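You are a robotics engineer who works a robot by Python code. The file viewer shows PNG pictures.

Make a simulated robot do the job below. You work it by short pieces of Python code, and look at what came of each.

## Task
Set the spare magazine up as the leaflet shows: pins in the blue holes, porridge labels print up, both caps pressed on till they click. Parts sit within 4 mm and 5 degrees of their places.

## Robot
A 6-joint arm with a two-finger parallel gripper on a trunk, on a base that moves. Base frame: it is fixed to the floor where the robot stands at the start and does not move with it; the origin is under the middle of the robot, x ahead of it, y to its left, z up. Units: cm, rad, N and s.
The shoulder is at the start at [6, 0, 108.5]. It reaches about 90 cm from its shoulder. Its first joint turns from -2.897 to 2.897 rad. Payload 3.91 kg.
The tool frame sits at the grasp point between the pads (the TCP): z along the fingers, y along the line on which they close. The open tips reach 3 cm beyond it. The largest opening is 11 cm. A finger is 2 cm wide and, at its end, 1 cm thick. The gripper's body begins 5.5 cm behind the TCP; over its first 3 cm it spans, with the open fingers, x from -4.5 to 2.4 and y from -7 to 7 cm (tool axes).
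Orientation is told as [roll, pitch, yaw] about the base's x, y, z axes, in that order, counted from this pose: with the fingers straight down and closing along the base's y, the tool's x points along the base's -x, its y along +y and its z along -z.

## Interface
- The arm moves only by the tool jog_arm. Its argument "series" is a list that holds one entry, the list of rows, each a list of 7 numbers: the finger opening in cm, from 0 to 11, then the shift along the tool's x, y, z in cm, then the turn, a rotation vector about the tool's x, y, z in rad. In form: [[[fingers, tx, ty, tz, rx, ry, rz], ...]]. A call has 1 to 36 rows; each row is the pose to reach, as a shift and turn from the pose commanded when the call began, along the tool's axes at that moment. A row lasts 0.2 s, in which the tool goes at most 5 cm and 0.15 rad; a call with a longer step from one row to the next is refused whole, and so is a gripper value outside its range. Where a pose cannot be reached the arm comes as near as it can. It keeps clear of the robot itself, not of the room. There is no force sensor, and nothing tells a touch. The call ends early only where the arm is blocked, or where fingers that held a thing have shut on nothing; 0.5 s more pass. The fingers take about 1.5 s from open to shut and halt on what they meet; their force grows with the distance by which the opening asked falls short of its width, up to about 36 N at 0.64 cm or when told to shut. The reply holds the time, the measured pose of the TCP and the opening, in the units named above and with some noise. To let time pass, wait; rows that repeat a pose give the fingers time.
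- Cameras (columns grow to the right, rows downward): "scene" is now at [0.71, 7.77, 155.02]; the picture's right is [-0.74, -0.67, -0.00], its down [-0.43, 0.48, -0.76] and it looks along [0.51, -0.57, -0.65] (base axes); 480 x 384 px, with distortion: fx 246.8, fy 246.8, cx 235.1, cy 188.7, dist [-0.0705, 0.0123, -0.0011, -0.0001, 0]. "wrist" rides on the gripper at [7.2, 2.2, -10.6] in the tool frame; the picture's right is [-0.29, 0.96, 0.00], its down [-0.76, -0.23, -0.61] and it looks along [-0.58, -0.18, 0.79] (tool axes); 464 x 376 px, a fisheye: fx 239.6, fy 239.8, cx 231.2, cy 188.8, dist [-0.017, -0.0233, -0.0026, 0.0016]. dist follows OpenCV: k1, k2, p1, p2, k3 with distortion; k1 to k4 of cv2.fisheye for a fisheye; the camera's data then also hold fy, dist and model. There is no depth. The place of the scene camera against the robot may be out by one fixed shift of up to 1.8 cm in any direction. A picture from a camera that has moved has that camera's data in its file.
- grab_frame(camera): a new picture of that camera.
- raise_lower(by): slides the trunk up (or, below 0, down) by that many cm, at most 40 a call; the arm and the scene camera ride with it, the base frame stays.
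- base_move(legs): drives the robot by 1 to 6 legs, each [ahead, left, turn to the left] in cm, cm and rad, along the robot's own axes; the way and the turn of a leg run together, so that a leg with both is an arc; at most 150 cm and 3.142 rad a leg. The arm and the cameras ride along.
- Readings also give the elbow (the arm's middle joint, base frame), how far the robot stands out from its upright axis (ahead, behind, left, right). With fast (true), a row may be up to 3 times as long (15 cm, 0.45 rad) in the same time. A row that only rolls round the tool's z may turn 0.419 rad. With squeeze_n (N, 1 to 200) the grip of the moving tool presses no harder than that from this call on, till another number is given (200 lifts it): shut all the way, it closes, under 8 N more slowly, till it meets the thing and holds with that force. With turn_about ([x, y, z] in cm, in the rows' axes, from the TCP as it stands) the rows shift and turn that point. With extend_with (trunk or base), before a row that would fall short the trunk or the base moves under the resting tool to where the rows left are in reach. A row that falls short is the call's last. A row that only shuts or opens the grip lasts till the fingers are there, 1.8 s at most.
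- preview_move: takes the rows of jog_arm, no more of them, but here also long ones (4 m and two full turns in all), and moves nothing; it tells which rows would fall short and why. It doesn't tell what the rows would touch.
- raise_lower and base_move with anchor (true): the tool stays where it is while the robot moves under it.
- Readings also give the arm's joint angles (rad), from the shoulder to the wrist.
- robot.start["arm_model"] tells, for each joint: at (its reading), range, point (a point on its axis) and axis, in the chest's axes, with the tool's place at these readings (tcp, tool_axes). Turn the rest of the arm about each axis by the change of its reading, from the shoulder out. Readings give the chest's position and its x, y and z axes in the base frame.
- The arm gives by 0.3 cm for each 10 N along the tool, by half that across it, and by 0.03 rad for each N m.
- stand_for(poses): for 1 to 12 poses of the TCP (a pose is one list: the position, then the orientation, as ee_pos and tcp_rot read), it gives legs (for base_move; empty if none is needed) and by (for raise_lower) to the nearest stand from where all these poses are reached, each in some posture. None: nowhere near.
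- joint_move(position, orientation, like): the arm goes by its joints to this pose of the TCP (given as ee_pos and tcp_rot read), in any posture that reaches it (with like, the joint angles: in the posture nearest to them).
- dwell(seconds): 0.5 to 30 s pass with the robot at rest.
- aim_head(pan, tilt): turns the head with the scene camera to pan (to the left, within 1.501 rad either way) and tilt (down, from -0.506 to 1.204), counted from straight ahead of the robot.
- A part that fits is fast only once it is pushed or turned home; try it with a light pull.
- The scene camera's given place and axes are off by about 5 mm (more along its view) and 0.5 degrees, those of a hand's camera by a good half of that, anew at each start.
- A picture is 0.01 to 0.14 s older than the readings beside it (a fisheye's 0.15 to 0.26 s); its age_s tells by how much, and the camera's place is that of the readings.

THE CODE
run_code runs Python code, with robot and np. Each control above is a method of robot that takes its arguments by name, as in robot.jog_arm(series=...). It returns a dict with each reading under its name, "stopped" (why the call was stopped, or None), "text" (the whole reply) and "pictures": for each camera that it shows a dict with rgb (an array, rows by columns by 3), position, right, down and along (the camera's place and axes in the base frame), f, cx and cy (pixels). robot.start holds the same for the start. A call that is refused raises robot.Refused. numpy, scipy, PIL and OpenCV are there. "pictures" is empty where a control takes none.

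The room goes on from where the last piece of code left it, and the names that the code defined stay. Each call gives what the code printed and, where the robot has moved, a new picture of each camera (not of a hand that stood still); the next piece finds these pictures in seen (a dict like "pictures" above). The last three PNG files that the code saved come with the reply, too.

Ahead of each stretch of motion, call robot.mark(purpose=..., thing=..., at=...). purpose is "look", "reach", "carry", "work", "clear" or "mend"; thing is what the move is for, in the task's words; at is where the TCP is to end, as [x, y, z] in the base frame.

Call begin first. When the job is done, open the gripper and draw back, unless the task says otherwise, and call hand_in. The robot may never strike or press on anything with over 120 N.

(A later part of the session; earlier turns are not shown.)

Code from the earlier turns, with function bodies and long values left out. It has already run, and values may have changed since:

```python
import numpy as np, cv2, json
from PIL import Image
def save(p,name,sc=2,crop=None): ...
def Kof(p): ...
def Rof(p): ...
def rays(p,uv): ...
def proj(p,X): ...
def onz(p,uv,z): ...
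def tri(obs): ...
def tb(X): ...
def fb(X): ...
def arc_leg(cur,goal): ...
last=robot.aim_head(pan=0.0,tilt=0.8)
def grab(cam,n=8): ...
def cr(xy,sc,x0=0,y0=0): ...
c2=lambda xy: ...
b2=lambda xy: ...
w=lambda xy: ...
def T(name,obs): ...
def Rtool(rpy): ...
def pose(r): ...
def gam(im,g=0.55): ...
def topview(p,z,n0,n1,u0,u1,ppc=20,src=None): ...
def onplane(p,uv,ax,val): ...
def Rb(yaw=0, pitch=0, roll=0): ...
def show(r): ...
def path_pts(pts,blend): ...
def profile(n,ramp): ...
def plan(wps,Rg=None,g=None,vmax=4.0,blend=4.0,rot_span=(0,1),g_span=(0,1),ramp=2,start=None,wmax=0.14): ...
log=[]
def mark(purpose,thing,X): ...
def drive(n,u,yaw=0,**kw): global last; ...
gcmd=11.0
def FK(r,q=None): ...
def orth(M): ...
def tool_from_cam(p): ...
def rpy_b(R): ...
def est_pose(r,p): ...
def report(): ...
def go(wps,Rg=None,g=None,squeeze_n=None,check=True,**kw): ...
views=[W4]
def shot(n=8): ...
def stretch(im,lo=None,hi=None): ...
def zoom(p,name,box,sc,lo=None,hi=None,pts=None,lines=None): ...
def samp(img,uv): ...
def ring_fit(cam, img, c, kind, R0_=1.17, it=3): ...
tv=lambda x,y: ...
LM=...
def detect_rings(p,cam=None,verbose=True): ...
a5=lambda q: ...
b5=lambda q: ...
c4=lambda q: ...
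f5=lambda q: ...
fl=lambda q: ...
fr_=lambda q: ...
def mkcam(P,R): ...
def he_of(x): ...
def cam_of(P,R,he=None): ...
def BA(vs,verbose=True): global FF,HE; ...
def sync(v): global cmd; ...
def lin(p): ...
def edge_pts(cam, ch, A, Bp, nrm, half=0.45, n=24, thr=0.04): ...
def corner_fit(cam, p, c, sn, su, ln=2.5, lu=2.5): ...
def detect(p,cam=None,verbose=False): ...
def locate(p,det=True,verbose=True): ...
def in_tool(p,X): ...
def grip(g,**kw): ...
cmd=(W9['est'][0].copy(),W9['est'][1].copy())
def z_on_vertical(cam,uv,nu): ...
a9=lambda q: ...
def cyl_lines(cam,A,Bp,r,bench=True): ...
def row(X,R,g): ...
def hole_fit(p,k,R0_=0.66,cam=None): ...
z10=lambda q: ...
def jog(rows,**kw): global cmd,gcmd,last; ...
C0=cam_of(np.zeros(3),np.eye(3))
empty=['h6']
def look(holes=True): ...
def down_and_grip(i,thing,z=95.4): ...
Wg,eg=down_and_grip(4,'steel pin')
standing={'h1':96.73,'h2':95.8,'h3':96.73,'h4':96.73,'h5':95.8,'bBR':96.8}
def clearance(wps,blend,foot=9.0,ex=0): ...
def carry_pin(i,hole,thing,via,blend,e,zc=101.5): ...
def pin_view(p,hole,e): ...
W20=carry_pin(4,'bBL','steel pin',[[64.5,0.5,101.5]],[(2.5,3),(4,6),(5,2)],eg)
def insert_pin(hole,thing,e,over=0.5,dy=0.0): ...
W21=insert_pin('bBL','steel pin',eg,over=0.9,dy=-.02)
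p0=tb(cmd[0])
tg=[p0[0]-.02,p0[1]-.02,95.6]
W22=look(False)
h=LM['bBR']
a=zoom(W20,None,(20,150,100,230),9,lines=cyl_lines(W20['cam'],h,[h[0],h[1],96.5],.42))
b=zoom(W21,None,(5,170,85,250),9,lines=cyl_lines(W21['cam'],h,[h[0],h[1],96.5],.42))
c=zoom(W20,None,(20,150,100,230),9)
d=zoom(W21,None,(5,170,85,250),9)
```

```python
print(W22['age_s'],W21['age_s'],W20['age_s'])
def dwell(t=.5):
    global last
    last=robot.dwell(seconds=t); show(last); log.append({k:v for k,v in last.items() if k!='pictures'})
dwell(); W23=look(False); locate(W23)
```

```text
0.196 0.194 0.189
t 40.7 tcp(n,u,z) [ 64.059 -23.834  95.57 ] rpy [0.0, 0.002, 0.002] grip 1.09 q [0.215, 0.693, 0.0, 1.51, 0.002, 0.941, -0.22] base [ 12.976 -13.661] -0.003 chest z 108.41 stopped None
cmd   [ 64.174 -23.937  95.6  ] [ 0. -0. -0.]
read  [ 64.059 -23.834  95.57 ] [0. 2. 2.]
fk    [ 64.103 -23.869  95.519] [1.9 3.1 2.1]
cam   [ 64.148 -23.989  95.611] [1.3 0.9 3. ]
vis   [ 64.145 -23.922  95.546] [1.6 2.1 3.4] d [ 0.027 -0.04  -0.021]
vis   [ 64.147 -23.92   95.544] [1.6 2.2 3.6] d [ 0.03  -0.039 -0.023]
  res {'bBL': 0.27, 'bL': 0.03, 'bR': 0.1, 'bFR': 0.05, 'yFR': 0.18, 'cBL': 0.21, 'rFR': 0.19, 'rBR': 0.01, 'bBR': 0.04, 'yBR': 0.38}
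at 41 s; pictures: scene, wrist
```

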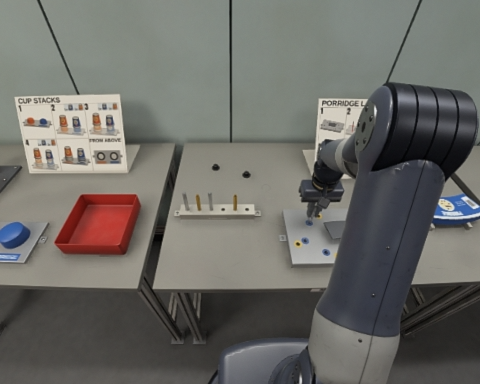

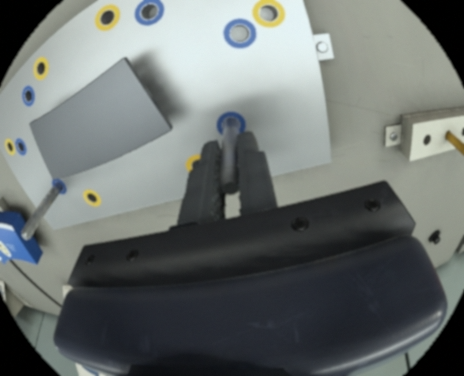

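```python
sync(W23); p0=tb(cmd[0]); tg=[p0[0],p0[1],94.0]
mark('work','steel pin',[p0[0],p0[1],95.3])
go([tg],vmax=.6,ramp=1)
W24=look(False); locate(W24)
box=(205,165,260,215); Image.fromarray(np.hstack([zoom(v,None,box,9,20,200) for v in (W20,W21,W24)])).save('a.png')
h=LM['bL']; 
im=zoom(W21,'b.png',(120,0,300,60),8,lines=cyl_lines(W21['cam'],h-[0,0,.12],h-[0,0,2.2],.63)[2:]+cyl_lines(W21['cam'],LM['bFL']-[0,0,.12],LM['bFL']-[0,0,2.2],.63)[2:]+cyl_lines(W21['cam'],LM['yL']-[0,0,.12],LM['yL']-[0,0,2.2],.63)[2:])
im=zoom(W20,'c.png',(100,0,280,60),8,lines=cyl_lines(W20['cam'],LM['bFL']-[0,0,.12],LM['bFL']-[0,0,2.2],.63)[3:]+cyl_lines(W20['cam'],LM['yFL']-[0,0,.12],LM['yFL']-[0,0,2.2],.63)[3:])
```

```text
4 rows
t 41.7 tcp(n,u,z) [ 64.11  -23.965  95.24 ] rpy [0.0, 0.0, 0.002] grip 1.09 q [0.216, 0.703, 0.0, 1.506, 0.002, 0.932, -0.22] base [ 12.967 -13.665] -0.003 chest z 108.47 stopped None
cmd   [ 64.147 -23.92   94.   ] [ 0. -0. -0.]
read  [ 64.11  -23.965  95.24 ] [0. 0. 2.]
fk    [ 64.28  -23.993  95.302] [ 0.9 -1.4  1.1]
cam   [ 64.167 -23.922  95.297] [0.2 0.3 2.1]
vis   [ 64.146 -23.948  95.317] [ 1.2 -0.4  3.1] d [-0.031  0.028  0.037]
vis   [ 64.146 -23.948  95.316] [ 1.2 -0.4  3.1] d [-0.031  0.028  0.037]
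  res {'bBL': 0.26, 'bBR': 0.11, 'bL': 0.04, 'bR': 0.13, 'bFR': 0.03, 'yFR': 0.15, 'cBL': 0.26, 'rFR': 0.18, 'rBR': 0.08}
code23:11: RuntimeWarning: invalid value encountered in sqrt
  out=[proj(cam,A+t*(Bp-A)+r*(sg*sd*np.sqrt(1-k*k)+v*k)) for sg in (1,-1)]
at 42 s; pictures: scene, wrist, a.png, b.png, c.png
```

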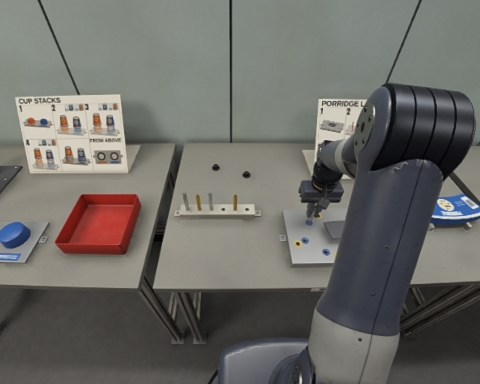

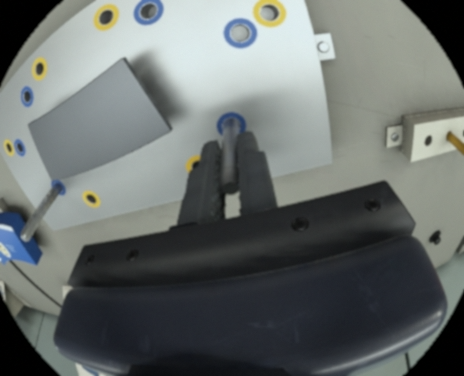

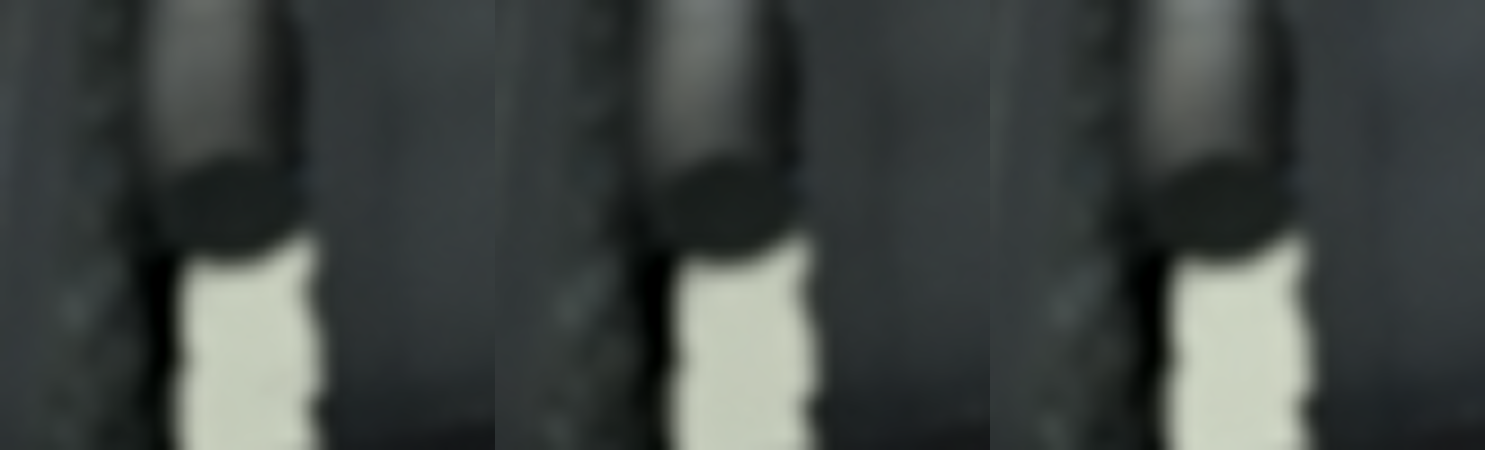

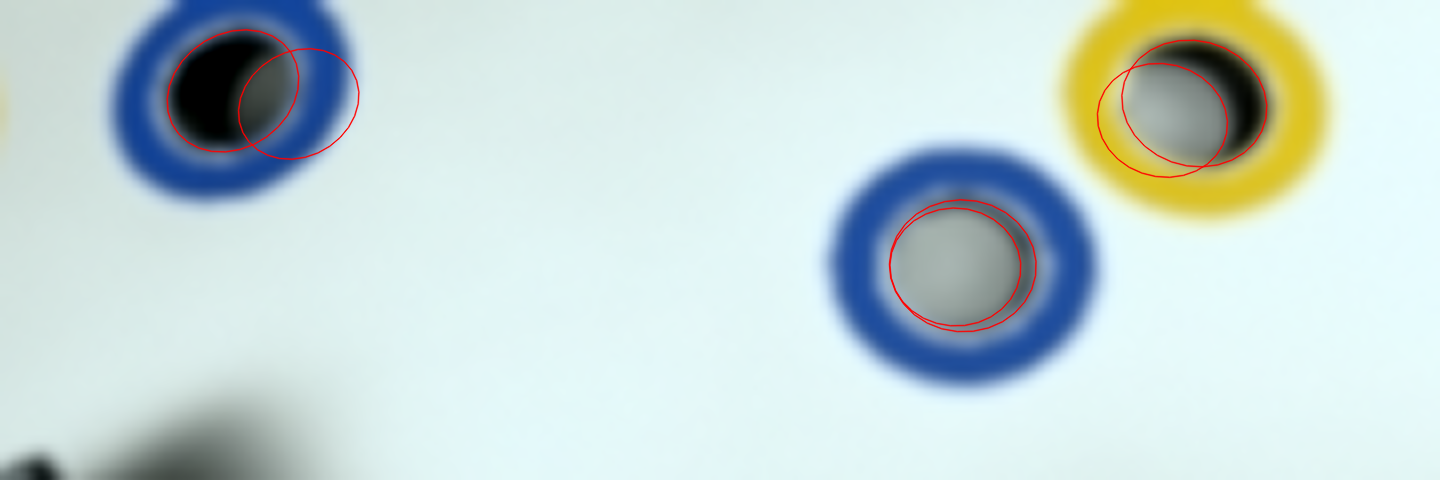

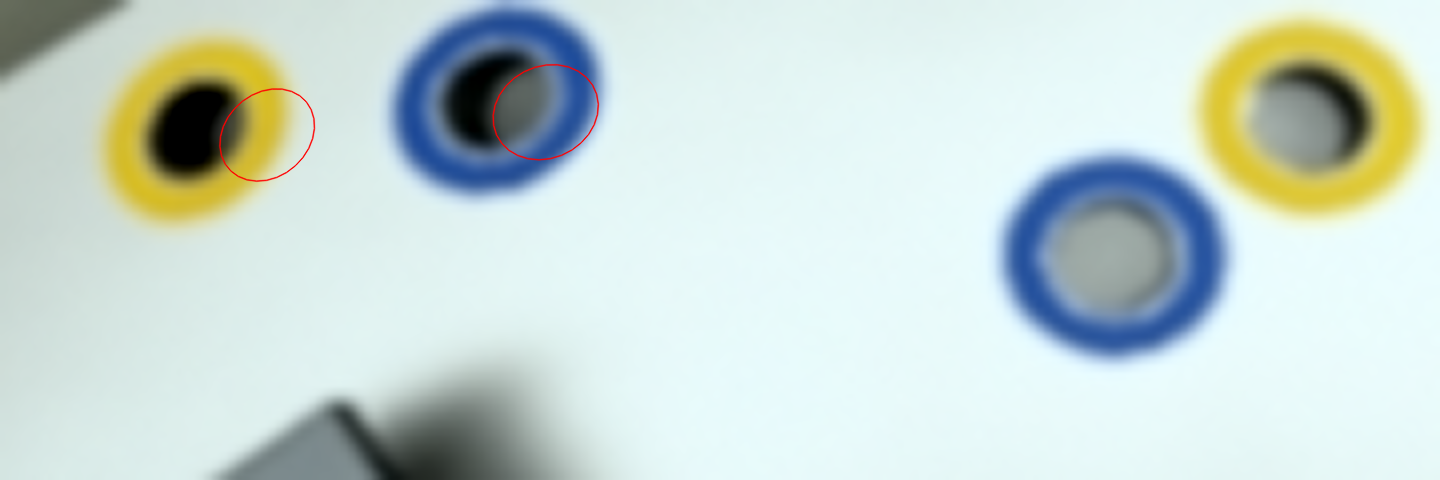

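```python
def profile(n,ramp):
    v=np.array([min(1,(i+1)/(ramp+1),(n-i-.6)/(ramp+.6)) for i in range(n)]); return np.cumsum(v)/v.sum()
def release_and_go(thing,wps,Rg=None,g=2.5,nxt=None,**kw):
    p0=tb(cmd[0]); zs=views[-1]['est'][0][2]-.05
    mark('clear',thing,wps[0])
    d=[*map(float,cmd[1].T@np.array([0,0,zs-p0[2]])),0,0,0]
    jog([[gcmd]+d,[g]+d])
    if nxt: mark('reach',*nxt)
    go(wps,Rg,**kw)
def next_pin(thing,i,thing2,z=95.4):
    p0=tb(cmd[0]); t=LM['h%d'%i]
    release_and_go(thing,[[p0[0],p0[1],102.5],[t[0],t[1],102.5],[t[0],t[1],100.8]],nxt=(thing2,[t[0],t[1],z]),blend=[(2.8,5),(5,1.7)],vmax=4)
    p=look(); zoom(p,'a.png',(0,0,464,300),3,pts=proj(p['cam'],fb([LM[k] for k in LM if k[0] in 'ht' and 'h'+k[1] not in empty]))); return p
standing['bBL']=96.5
W25=next_pin('steel pin',3,'steel pin')
```

```text
t 42.8 tcp(n,u,z) [ 64.093 -23.951  95.2  ] rpy [0.0, 0.0, 0.002] grip 2.49 q [0.215, 0.698, 0.0, 1.513, 0.0, 0.93, -0.22] base [ 12.976 -13.661] -0.003 chest z 108.42 stopped None
13 rows
t 46.4 tcp(n,u,z) [ 69.821   8.053 100.76 ] rpy [0.0, 0.0, 0.002] grip 2.49 q [-0.407, 0.822, 0.0, 1.089, 0.0, 1.23, 0.403] base [ 12.976 -13.661] -0.003 chest z 108.46 stopped None
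cmd   [ 69.743   7.907 100.8  ] [ 0. -0. -0.]
read  [ 69.821   8.053 100.76 ] [0. 0. 2.]
fk    [ 69.883   7.881 100.832] [-0.8  0.6  2.3]
cam   [ 69.824   7.937 100.849] [ 0.9 -0.1  1.3]
vis   [ 69.853   7.981 100.839] [-0.1  0.2  1.9] d [0.02  0.016 0.026]
h6 [69.771 -4.166 88.574] 0.575 0.007
h4 [69.772  3.815 88.574] 0.599 0.011
vis   [ 69.817   8.081 100.901] [-0.4  0.2  2.3] d [0.03  0.123 0.088]
  res {'bBL': 0.13, 'cBL': 0.3, 'rBR': 0.14, 'h6': 0.04, 'h4': 0.13}
at 46 s; pictures: scene, wrist, a.png
```

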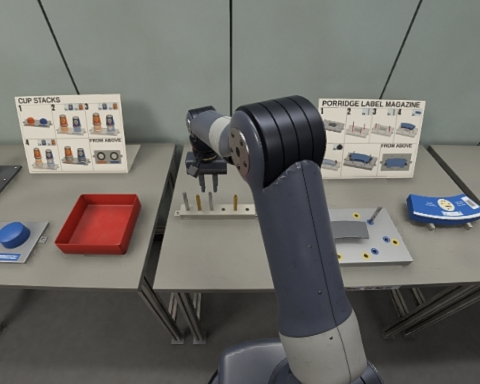

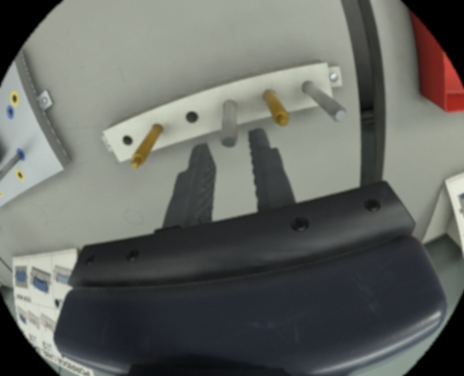

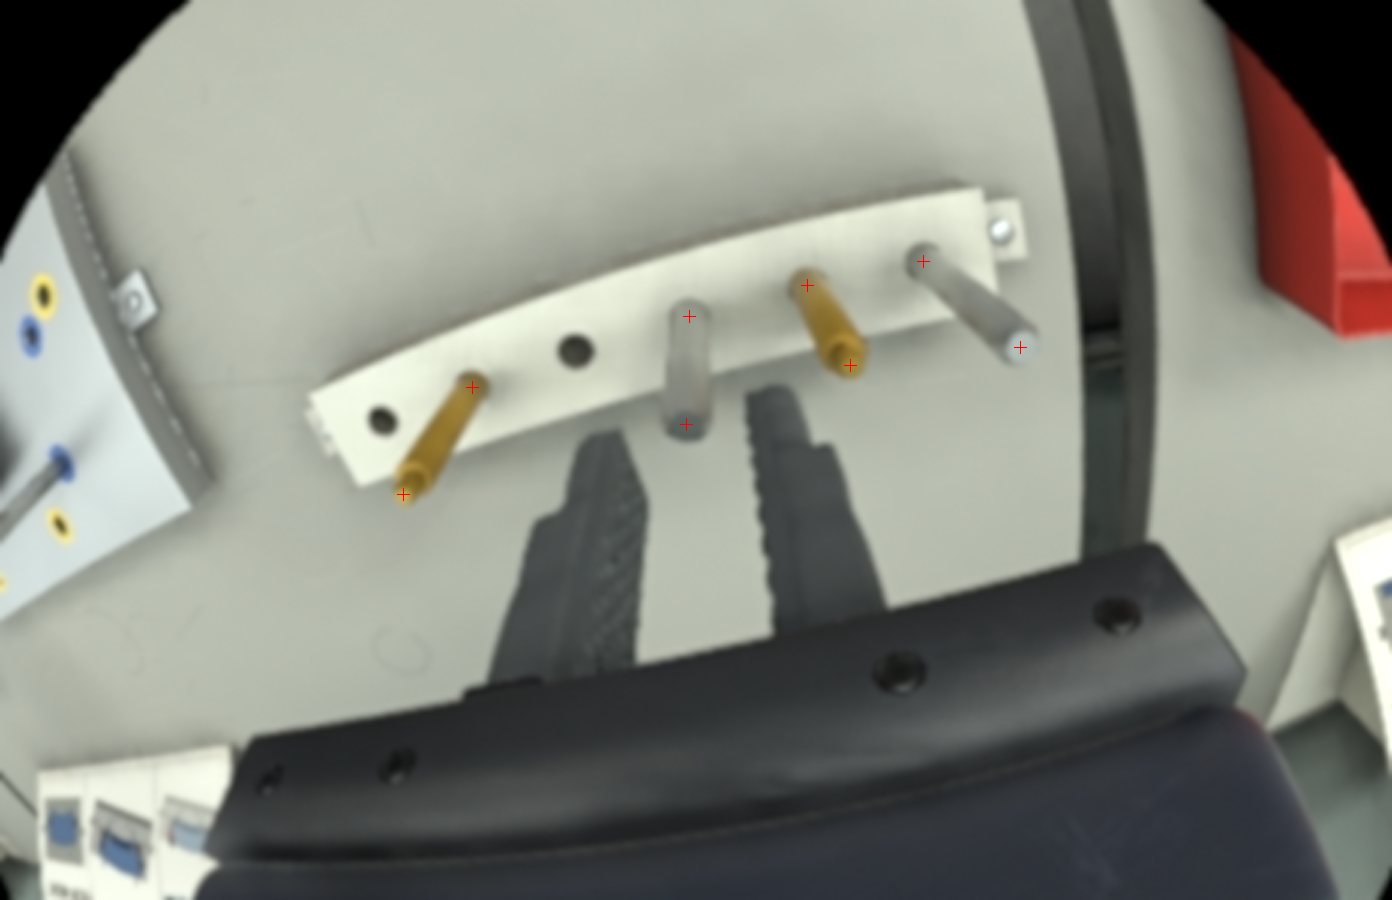

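```python
Wg,eg=down_and_grip(3,'steel pin')
W28=carry_pin(3,'bFR','steel pin',[[53.4,-20,101.5]],[(2.5,4),(12,9),(5,2.5)],eg)
```

```text
4 rows
t 47.6 tcp(n,u,z) [69.514  7.696 95.44 ] rpy [-0.002, 0.002, 0.002] grip 2.22 q [-0.405, 0.89, 0.0, 1.147, 0.0, 1.107, 0.4] base [ 12.976 -13.661] -0.003 chest z 108.46 stopped None
cmd   [69.751  7.903 95.4  ] [ 0. -0. -0.]
read  [69.514  7.696 95.44 ] [-2.  2.  2.]
fk    [69.656  7.66  95.353] [-1.9  3.4  3.2]
cam   [69.61   7.692 95.439] [-1.2  0.5  2.6]
vis   [69.636  7.696 95.472] [-2.1  1.8  2.6] d [ 0.044 -0.006  0.061]
h6 [69.763 -4.085 88.574] 0.605 0.009
h4 [69.755  3.922 88.574] 0.612 0.007
vis   [69.631  7.68  95.472] [-2.1  1.8  2.7] d [ 0.032 -0.019  0.061]
  res {'cBL': 0.35, 'rFR': 0.67, 'rBR': 0.14, 'h6': 0.06, 'h4': 0.03}
[[-0.126  0.216 -1.256]
 [-0.125  0.241  6.896]]
Traceback (most recent call last):
  File "code40", line 2, in <module>
    Wg,eg=down_and_grip(3,'steel pin')
          ~~~~~~~~~~~~~^^^^^^^^^^^^^^^
  File "code33", line 16, in down_and_grip
    if abs(e[:,1]).max()>.13 or abs(e[:,0]).max()>.25: raise Exception('off centre')
                                                       ^^^^^^^^^^^^^^^^^^^^^^^^^^^^^
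Exception: off centre
at 48 s; pictures: scene, wrist
```

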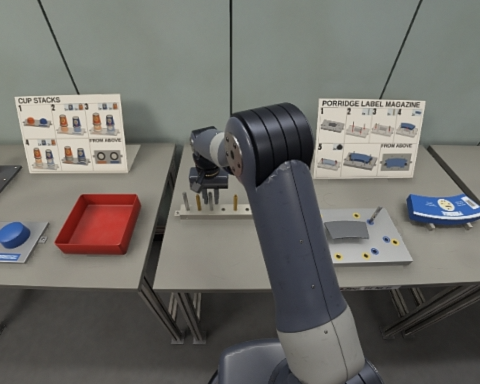

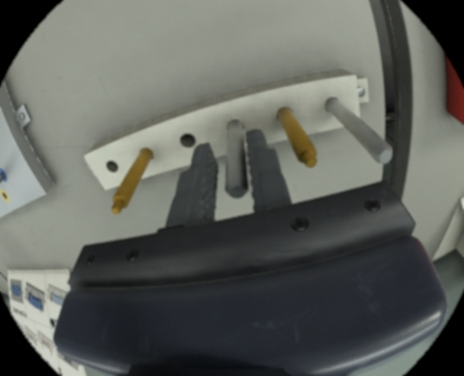

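```python
def profile(n,ramp):
    if n<3: return np.arange(1,n+1)/n
    m=n-1; v=np.array([min(1,(i+1)/(ramp+1),(m-i-.4)/(ramp+.6)) for i in range(m)]+[.02]); return np.cumsum(v)/v.sum()
def shift_row(d,g): return [g,*map(float,cmd[1].T@fb(d)),0,0,0]
jog([shift_row([.08,.2,0],2.2),shift_row([.08,.2,0],0)])
Wg=look(); eg=in_tool(Wg,[LM['t3'],LM['h3']]); print(eg)
assert abs(eg[:,1]).max()<.12 and 1.0<last['grip_width']<1.25
W28=carry_pin(3,'bFR','steel pin',[[53.4,-20,101.5]],[(2.5,4),(12,9),(5,2.5)],eg)
```

```text
t 48.3 tcp(n,u,z) [69.675  7.917 95.36 ] rpy [-0.002, 0.002, 0.002] grip 1.12 q [-0.408, 0.894, 0.0, 1.138, -0.002, 1.112, 0.403] base [ 12.976 -13.661] -0.003 chest z 108.46 stopped None
cmd   [69.831  8.103 95.4  ] [ 0. -0. -0.]
read  [69.675  7.917 95.36 ] [-2.  2.  2.]
fk    [69.78   7.853 95.391] [-3.6  2.7  4.1]
cam   [69.717  7.796 95.345] [-3.2  0.2  2.3]
vis   [69.74   7.915 95.381] [-3.2  1.5  2.7] d [0.04  0.047 0.016]
h6 [69.762 -4.095 88.574] 0.602 0.012
h4 [69.756  3.892 88.574] 0.616 0.009
vis   [69.723  7.935 95.407] [-3.3  1.5  2.9] d [0.034 0.072 0.042]
  res {'cBL': 0.36, 'rFR': 0.59, 'rBR': 0.11, 'h6': 0.08, 'h4': 0.06}
[[-0.033 -0.041 -1.319]
 [-0.03  -0.006  6.832]]
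centre distances {'h1': 7.83, 'h2': 3.81, 'h5': 4.06, 'bBR': 11.13, 'bBL': 9.95} straight up for 3.9984982004670826
25 rows
t 54.1 tcp(n,u,z) [ 53.255 -41.675  98.3  ] rpy [-0.002, 0.002, 0.002] grip 1.12 q [0.675, 0.597, 0.0, 1.574, -0.003, 0.97, -0.679] base [ 12.976 -13.661] -0.003 chest z 108.56 stopped None
cmd   [ 53.27  -41.571  98.483] [ 0. -0. -0.]
read  [ 53.255 -41.675  98.3  ] [-2.  2.  2.]
fk    [ 53.258 -41.671  98.376] [-2.1  1.9  4. ]
cam   [ 53.227 -41.675  98.27 ] [-2.9  0.9  2.9]
vis   [ 53.183 -41.759  98.313] [-2.4  1.8  2.9] d [-0.094 -0.049 -0.002]
vis   [ 53.183 -41.759  98.313] [-2.4  1.8  2.9] d [-0.094 -0.05  -0.002]
  res {'bBL': 0.19, 'bL': 0.02, 'bR': 0.22, 'bFL': 0.06, 'bFR': 0.1, 'yR': 0.05, 'yFL': 0.03, 'yFR': 0.17, 'cFR': 0.26}
pin [[53.218, -41.755, 99.633], [53.198, -41.78, 89.481]] hole [ 53.3   -41.571  88.551]
at 54 s; pictures: scene, wrist, a.png
```

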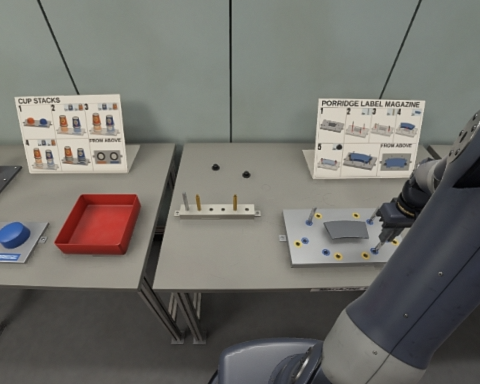

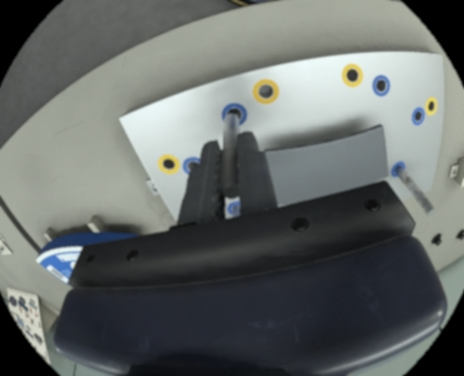

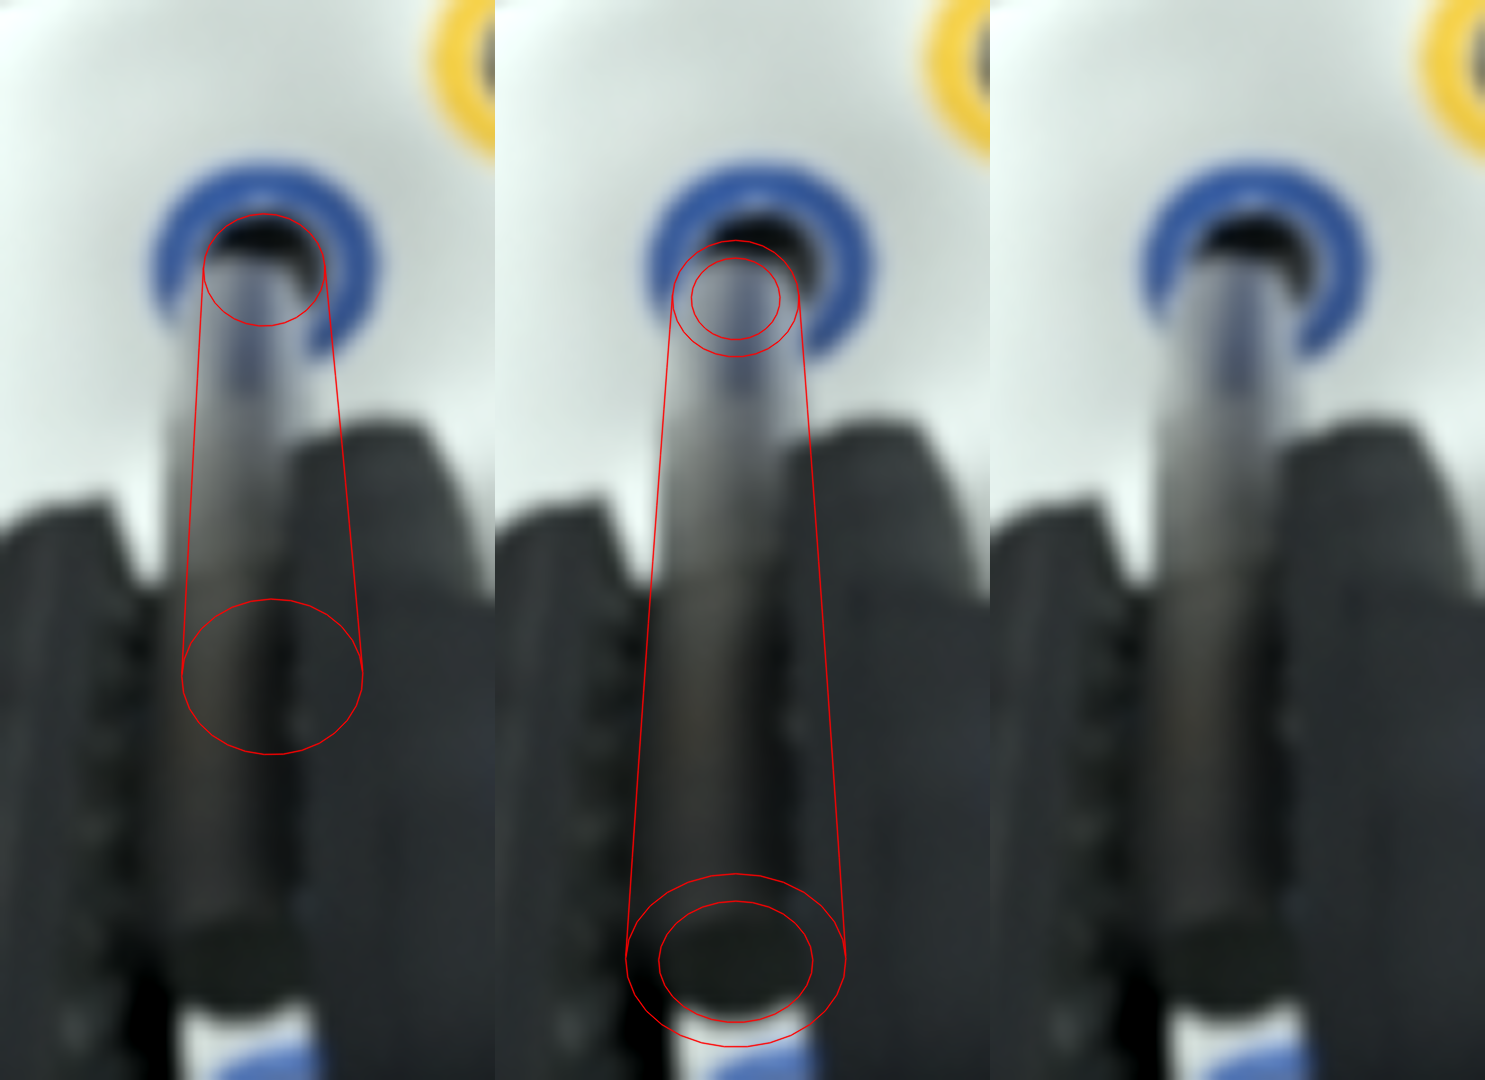

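```python
def insert_pin(hole,thing,e,over=0.55,dy=0.0):
    p=views[-1]; sync(p); h=LM[hole]
    ft=tb(p['est'][0]+p['est'][1]@np.array([e[1,0],dy,e[1,2]+1.0])); p0=tb(cmd[0])+np.r_[h[:2]-ft[:2],0]; zs=h[2]+e[1,2]
    mark('work',thing,[p0[0],p0[1],zs-.2])
    go([p0-[0,0,.4],[p0[0],p0[1],zs-over]],vmax=.8,blend=.2,ramp=1)
    p=look(False); locate(p); print('seat expected at',round(zs-.2,3),'now',round(p['est'][0][2],3))
    box=(185,85,285,215); Image.fromarray(np.hstack([zoom(views[-2],None,box,7,20,230),zoom(p,None,box,7,20,230)])).save('b.png')
    assert abs(p['est'][0][2]-(zs-.2))<.13
    return p
W29=insert_pin('bFR','steel pin',eg)
```

```text
7 rows
t 55.6 tcp(n,u,z) [ 53.303 -41.497  95.14 ] rpy [-0.002, 0.0, 0.002] grip 1.12 q [0.674, 0.656, 0.0, 1.595, -0.002, 0.89, -0.677] base [ 12.976 -13.661] -0.003 chest z 108.59 stopped None
cmd   [ 53.284 -41.552  94.833] [ 0. -0. -0.]
read  [ 53.303 -41.497  95.14 ] [-2.  0.  2.]
fk    [ 53.304 -41.625  95.3  ] [-1.6  1.   2.6]
cam   [ 53.197 -41.521  95.175] [-1.3 -1.6  2.6]
vis   [ 53.285 -41.525  95.135] [-1.9 -0.   3. ] d [ 0.025  0.013 -0.07 ]
vis   [ 53.285 -41.524  95.134] [-1.9 -0.1  3. ] d [ 0.025  0.014 -0.071]
  res {'bBL': 0.08, 'bL': 0.06, 'bR': 0.09, 'bFL': 0.06, 'bFR': 0.16, 'yR': 0.04, 'yFL': 0.07, 'yFR': 0.11, 'cFR': 0.35}
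seat expected at 95.183 now 95.134
at 56 s; pictures: scene, wrist, b.png
```

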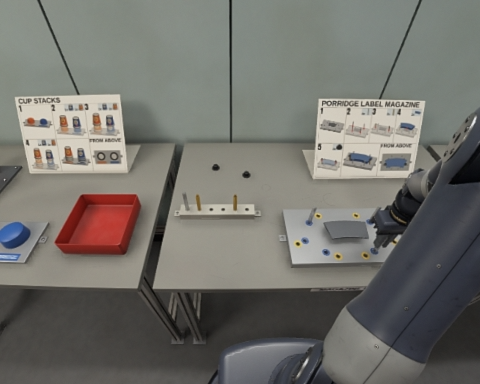

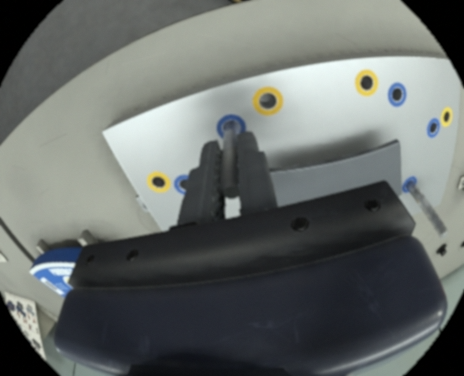

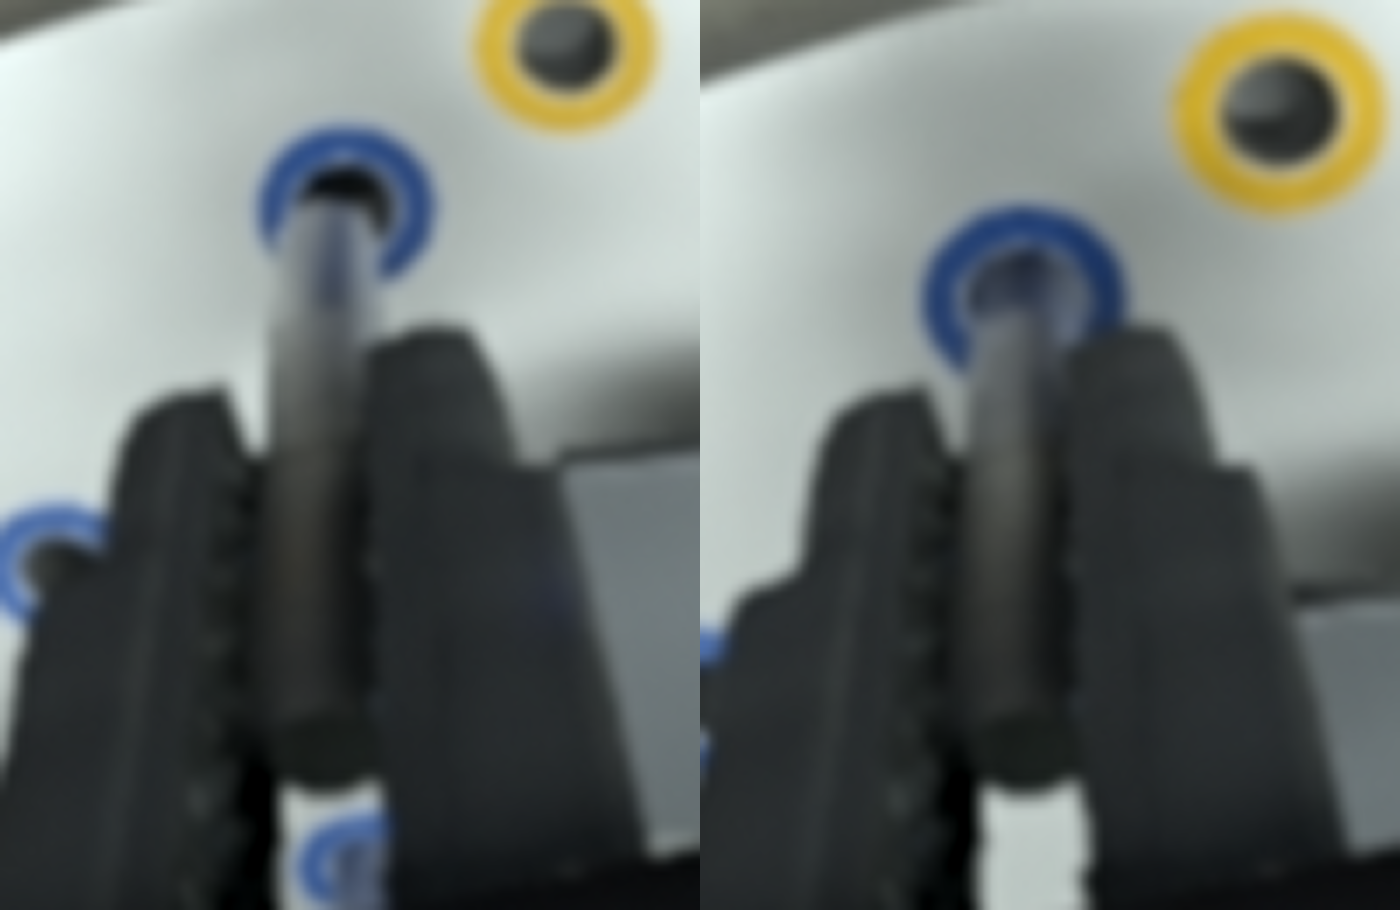

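```python
standing['bFR']=96.5
W30=next_pin('steel pin',1,'steel pin')
```

```text
t 56.3 tcp(n,u,z) [ 53.217 -41.361  95.02 ] rpy [-0.002, 0.002, 0.002] grip 2.5 q [0.672, 0.654, 0.0, 1.6, -0.002, 0.885, -0.675] base [ 12.976 -13.661] -0.003 chest z 108.55 stopped None
20 rows
t 61.4 tcp(n,u,z) [ 69.661  16.071 100.72 ] rpy [-0.002, 0.002, 0.002] grip 2.5 q [-0.536, 0.922, 0.0, 0.906, 0.0, 1.316, 0.531] base [ 12.976 -13.661] -0.003 chest z 108.44 stopped None
cmd   [ 69.754  15.927 100.8  ] [ 0. -0. -0.]
read  [ 69.661  16.071 100.72 ] [-2.  2.  2.]
fk    [ 69.622  16.073 100.798] [-2.4  3.2  3.2]
cam   [ 69.672  16.13  100.802] [-3.3  0.7  1.2]
vis   [ 69.725  16.3   100.928] [-2.6  1.9  2.1] d [0.156 0.157 0.154]
h6 [69.738 -4.108 88.574] 0.539 0.016
h4 [69.782  3.922 88.574] 0.586 0.011
h3 [69.787  7.938 88.576] 0.591 0.011
vis   [ 69.703  16.265 100.903] [-2.6  1.9  2.8] d [0.121 0.135 0.129]
  res {'cBL': 0.22, 'rFR': 0.0, 'rBL': 0.84, 'h6': 0.3, 'h4': 0.12, 'h3': 0.2}
at 61 s; pictures: scene, wrist, a.png
```

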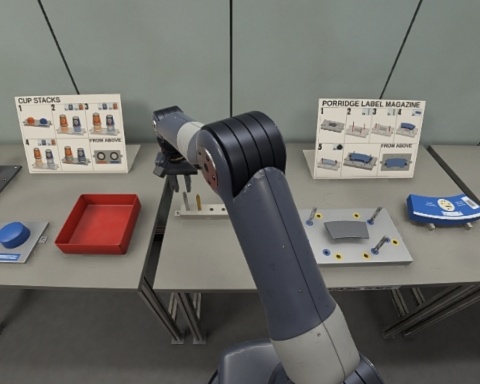

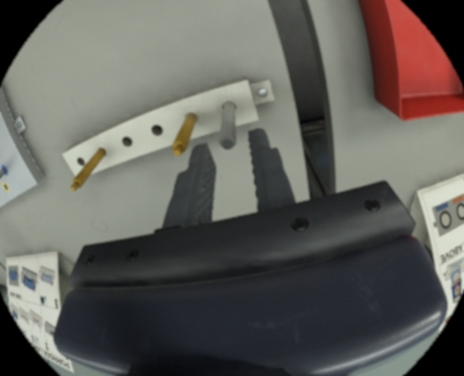

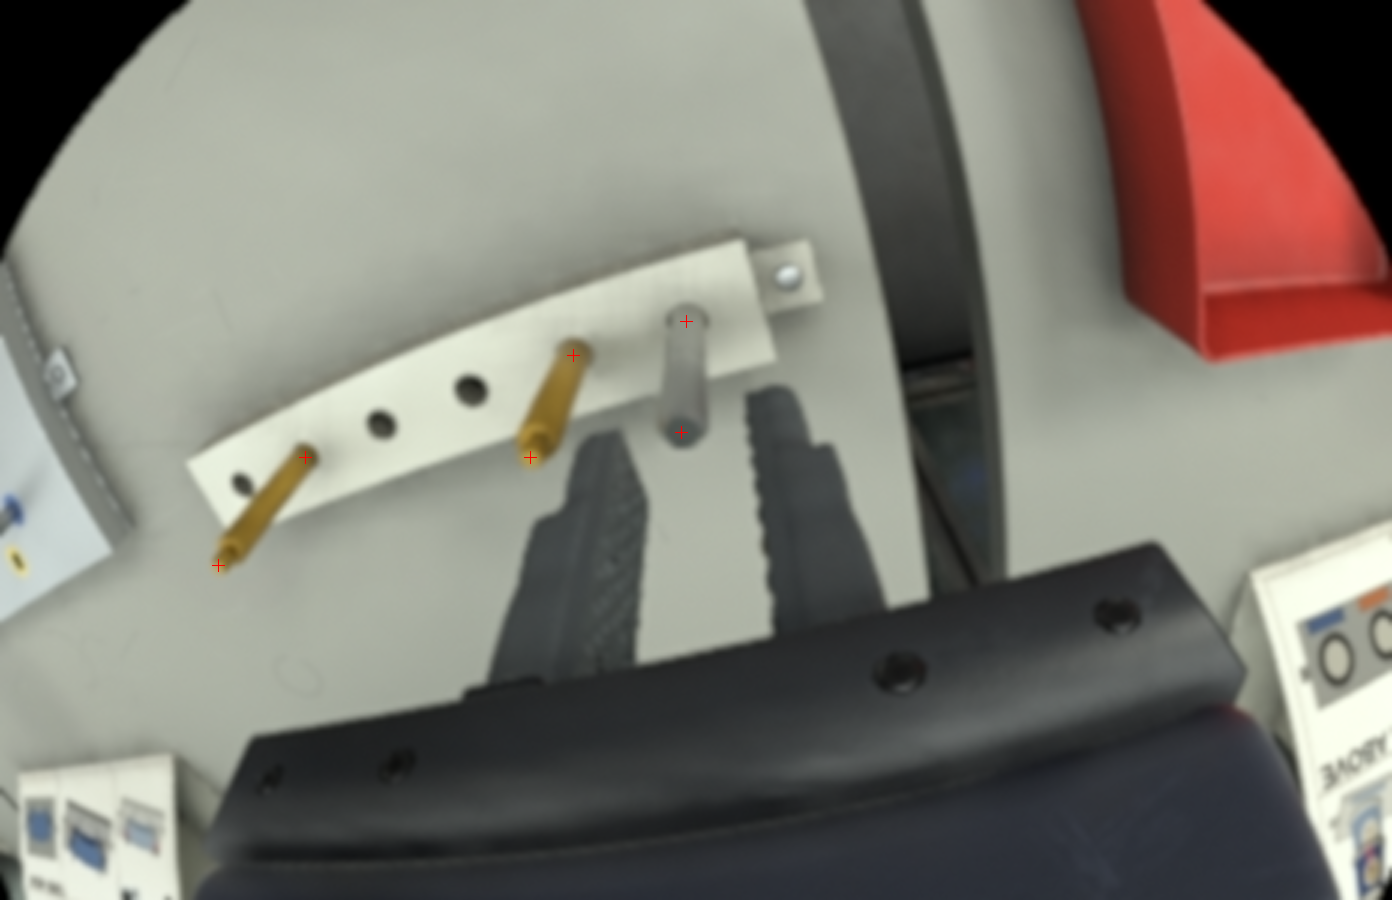

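```python
def down_and_grip(i,thing,z=95.4):
    global cmd
    cmd=(views[-1]['prior'][0].copy(),cmd[1]); t=(LM['h%d'%i]+LM['t%d'%i])/2; tg=np.array([t[0],t[1],z]); mark('reach',thing,tg)
    go([tg+[0,0,4],tg],g=2.2,vmax=2.2,blend=1,ramp=1)
    p=look(); e=in_tool(p,[LM['t%d'%i],LM['h%d'%i]]); print(e); m=e.mean(0)
    if abs(m[1])>.4 or abs(m[0])>.4: raise Exception('off centre')
    if abs(m[1])>.11: d=[float(m[0]),float(m[1])*.85,0,0,0,0]; jog([[2.2]+d,[0]+d])
    else: grip(0)
    p=look(); e=in_tool(p,[LM['t%d'%i],LM['h%d'%i]]); print(e)
    zoom(p,'c.png',(150,60,320,220),4); assert abs(e[:,1]).max()<.14 and 1.0<last['grip_width']<1.25
    sync(p); return p,e
Wg,eg=down_and_grip(1,'steel pin')
W33=carry_pin(1,'bFL','steel pin',[[62,11,101.5],[53.5,-18,101.5]],[(2.5,3),(5,10),(8,4),(4,2.5)],eg)
```

```text
5 rows
t 62.6 tcp(n,u,z) [69.776 15.783 95.6  ] rpy [0.005, 0.003, 0.003] grip 2.21 q [-0.527, 0.983, 0.0, 0.96, 0.007, 1.199, 0.52] base [ 12.976 -13.661] -0.003 chest z 108.44 stopped None
cmd   [69.767 15.917 95.4  ] [ 0. -0. -0.]
read  [69.776 15.783 95.6  ] [5. 3. 3.]
fk    [69.779 15.7   95.53 ] [4.3 4.7 2.7]
cam   [69.925 15.742 95.516] [5.  0.4 3.5]
vis   [69.874 15.745 95.589] [4.4 2.6 3.2] d [ 0.044 -0.018  0.04 ]
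h6 [69.718 -4.132 88.574] 0.558 0.015
h4 [69.733  3.842 88.574] 0.604 0.008
h3 [69.73   7.833 88.576] 0.602 0.007
vis   [69.876 15.837 95.623] [4.1 2.7 3.5] d [0.085 0.065 0.074]
  res {'cBL': 0.33, 'rFR': 0.08, 'h6': 0.19, 'h4': 0.06, 'h3': 0.06}
[[ 0.097  0.076 -1.102]
 [ 0.103  0.062  7.047]]
t 63.2 tcp(n,u,z) [69.785 15.809 95.6  ] rpy [0.005, 0.003, 0.003] grip 1.13 q [-0.527, 0.983, 0.0, 0.958, 0.007, 1.201, 0.52] base [ 12.976 -13.661] -0.003 chest z 108.44 stopped None
cmd   [69.767 15.917 95.4  ] [ 0. -0. -0.]
read  [69.785 15.809 95.6  ] [5. 3. 3.]
fk    [69.805 15.729 95.591] [4.2 4.7 2.8]
cam   [69.923 15.778 95.511] [5.  1.1 3.6]
vis   [69.856 15.763 95.615] [4.4 2.9 3.2] d [ 0.012 -0.016  0.048]
h6 [69.731 -4.133 88.574] 0.562 0.015
h4 [69.748  3.854 88.574] 0.6 0.008
h3 [69.752  7.853 88.576] 0.604 0.008
vis   [69.847 15.824 95.625] [4.1 2.9 3.7] d [0.03  0.043 0.058]
  res {'cBL': 0.34, 'rFR': 0.01, 'h6': 0.2, 'h4': 0.05, 'h3': 0.1}
[[ 0.069  0.089 -1.1  ]
 [ 0.072  0.075  7.05 ]]
centre distances {'h2': 3.31, 'h5': 10.62, 'bBR': 20.67, 'bBL': 10.72, 'bFR': 14.82} straight up for 3.898087037325439
23 rows
t 68.6 tcp(n,u,z) [ 53.37  -26.737  98.58 ] rpy [0.005, 0.003, 0.003] grip 1.13 q [0.354, 0.438, 0.0, 1.82, 0.005, 0.888, -0.361] base [ 12.976 -13.661] -0.003 chest z 108.41 stopped None
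cmd   [ 53.351 -26.753  98.701] [ 0. -0. -0.]
read  [ 53.37  -26.737  98.58 ] [5. 3. 3.]
fk    [ 53.424 -26.703  98.499] [5.  3.6 2.1]
cam   [ 53.369 -26.778  98.591] [4.1 1.4 3.2]
vis   [ 53.294 -26.783  98.593] [4.9 3.  3.1] d [-0.103  0.001  0.037]
vis   [ 53.294 -26.783  98.593] [4.9 3.  3.1] d [-0.103  0.001  0.036]
  res {'bBL': 0.25, 'bBR': 0.13, 'bL': 0.09, 'bR': 0.12, 'bFL': 0.1, 'bFR': 0.22, 'yL': 0.03, 'yFL': 0.12, 'yFR': 0.25, 'cFL': 0.61, 'cFR': 0.11, 'rFR': 0.22}
pin [[53.229, -26.789, 99.693], [53.195, -26.74, 89.544]] hole [ 53.279 -26.753  88.551]
at 69 s; pictures: scene, wrist, c.png, a.png
```

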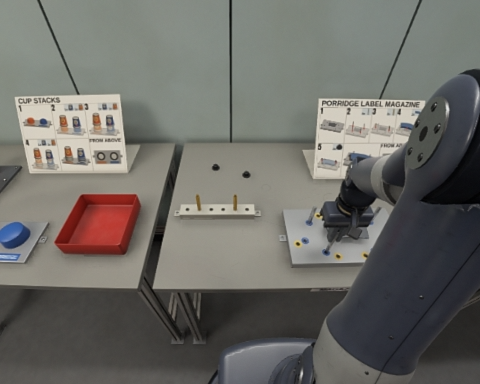

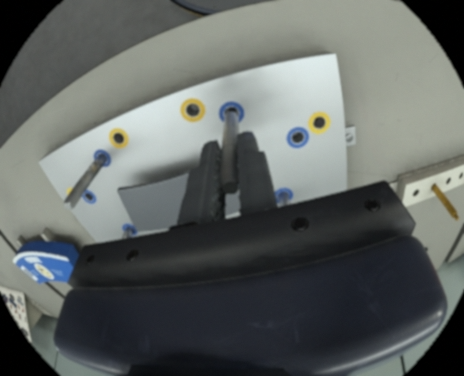

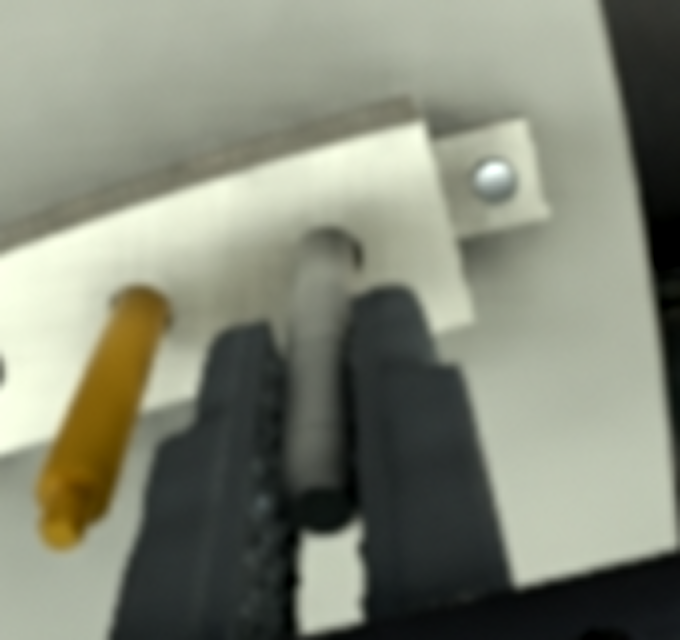

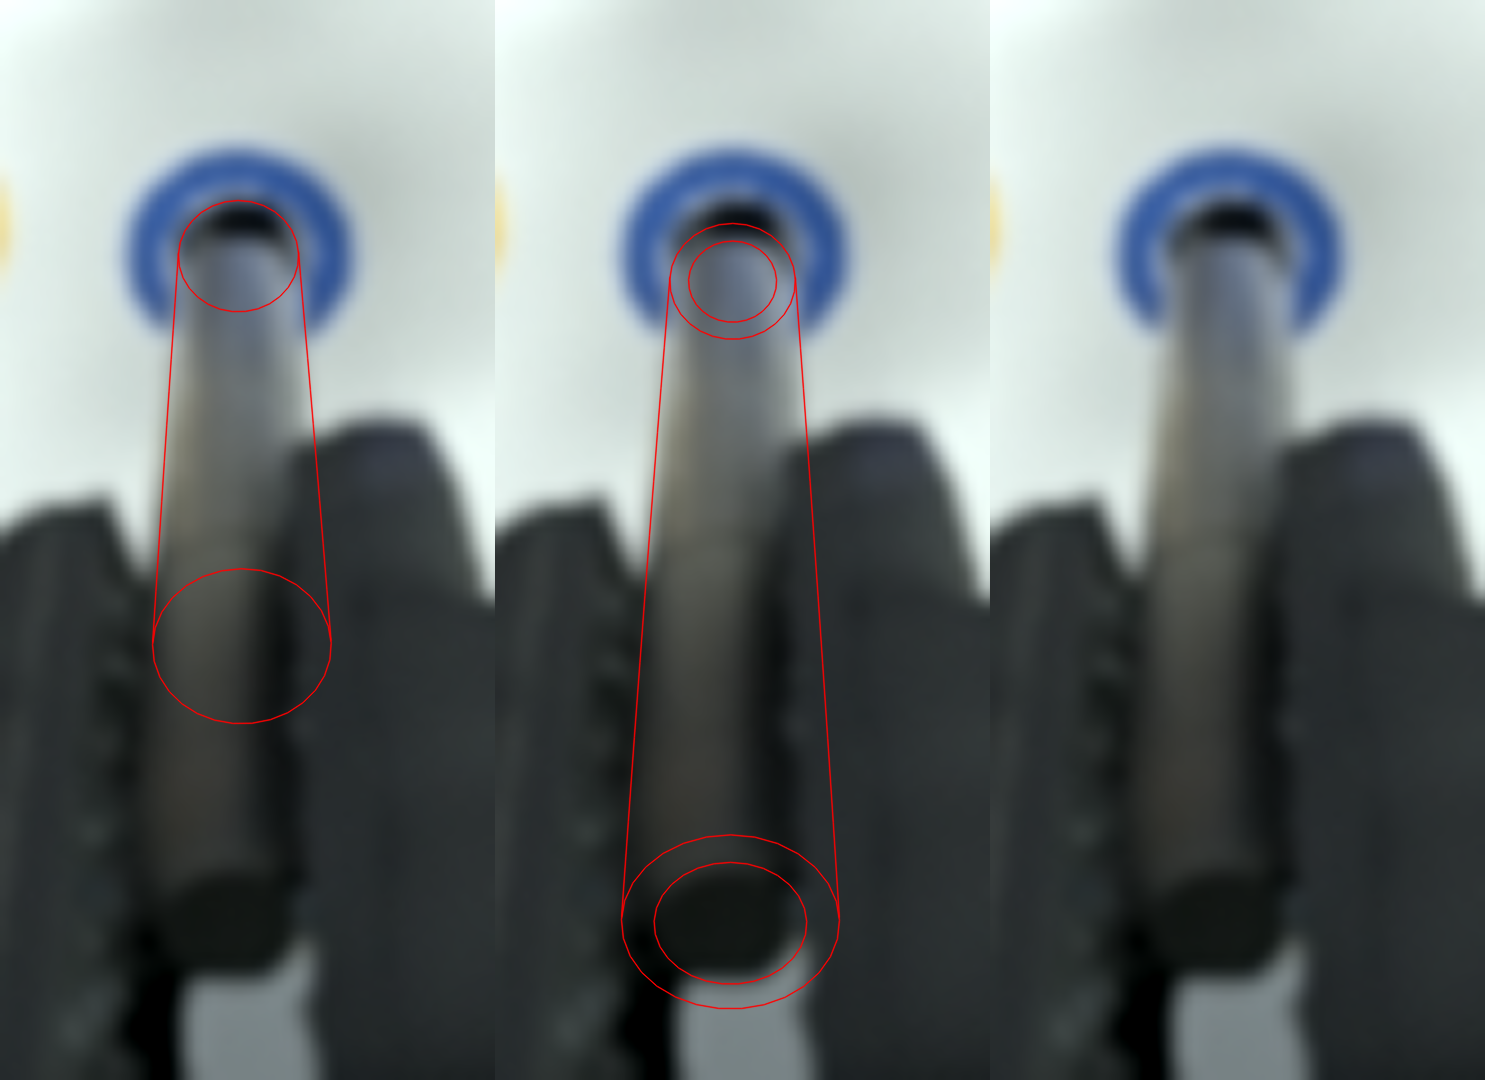

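```python
W34=insert_pin('bFL','steel pin',eg); standing['bFL']=96.5
W35=next_pin('steel pin',5,'brass pin',z=94.7)
```

```text
7 rows
t 70.1 tcp(n,u,z) [ 53.45  -26.766  95.43 ] rpy [0.003, 0.001, 0.003] grip 1.13 q [0.354, 0.511, 0.0, 1.841, 0.003, 0.791, -0.363] base [ 12.967 -13.665] -0.003 chest z 108.48 stopped None
cmd   [ 53.376 -26.791  95.051] [ 0. -0. -0.]
read  [ 53.45  -26.766  95.43 ] [3. 1. 3.]
fk    [ 53.513 -26.775  95.424] [2.2 0.7 5.2]
cam   [ 53.403 -26.835  95.336] [3.1 2.4 3.1]
vis   [ 53.415 -26.761  95.379] [3.4 1.5 3.4] d [-0.023  0.045 -0.018]
vis   [ 53.414 -26.761  95.379] [3.4 1.5 3.5] d [-0.024  0.045 -0.018]
  res {'bL': 0.09, 'bR': 0.21, 'bFL': 0.09, 'bFR': 0.12, 'yL': 0.04, 'yFL': 0.05, 'yFR': 0.13, 'cFL': 0.61, 'cFR': 0.09, 'rFR': 0.26}
seat expected at 95.401 now 95.379
t 70.8 tcp(n,u,z) [ 53.466 -26.824  95.28 ] rpy [0.003, 0.003, 0.003] grip 2.53 q [0.354, 0.511, 0.0, 1.847, 0.003, 0.787, -0.361] base [ 12.976 -13.661] -0.003 chest z 108.44 stopped None
13 rows
t 74.4 tcp(n,u,z) [ 69.601  -0.147 100.68 ] rpy [0.003, 0.003, 0.003] grip 2.53 q [-0.265, 0.754, 0.0, 1.213, 0.003, 1.175, 0.258] base [ 12.976 -13.661] -0.003 chest z 108.38 stopped None
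cmd   [ 69.753  -0.127 100.8  ] [ 0. -0. -0.]
read  [ 69.601  -0.147 100.68 ] [3. 3. 3.]
fk    [ 69.649  -0.181 100.684] [1.8 2.2 4.1]
cam   [ 69.738  -0.254 100.777] [1.5 1.4 2.6]
vis   [ 69.797   0.013 100.791] [3.2 1.8 2.9] d [0.21  0.129 0.077]
h6 [69.768 -4.112 88.574] 0.597 0.009
h4 [69.77   3.905 88.574] 0.612 0.007
h3 [69.763  7.915 88.576] 0.606 0.008
h1 [69.759 15.945 88.576] 0.576 0.01
vis   [ 69.791   0.014 100.778] [3.  1.8 3.1] d [0.205 0.132 0.064]
  res {'bBL': 0.02, 'bL': 0.05, 'bFL': 0.0, 'cBL': 0.06, 'rFR': 0.09, 'rBL': 0.69, 'rBR': 0.09, 'h6': 0.05, 'h4': 0.12, 'h3': 0.07, 'h1': 0.09}
at 74 s; pictures: scene, wrist, b.png, a.png
```

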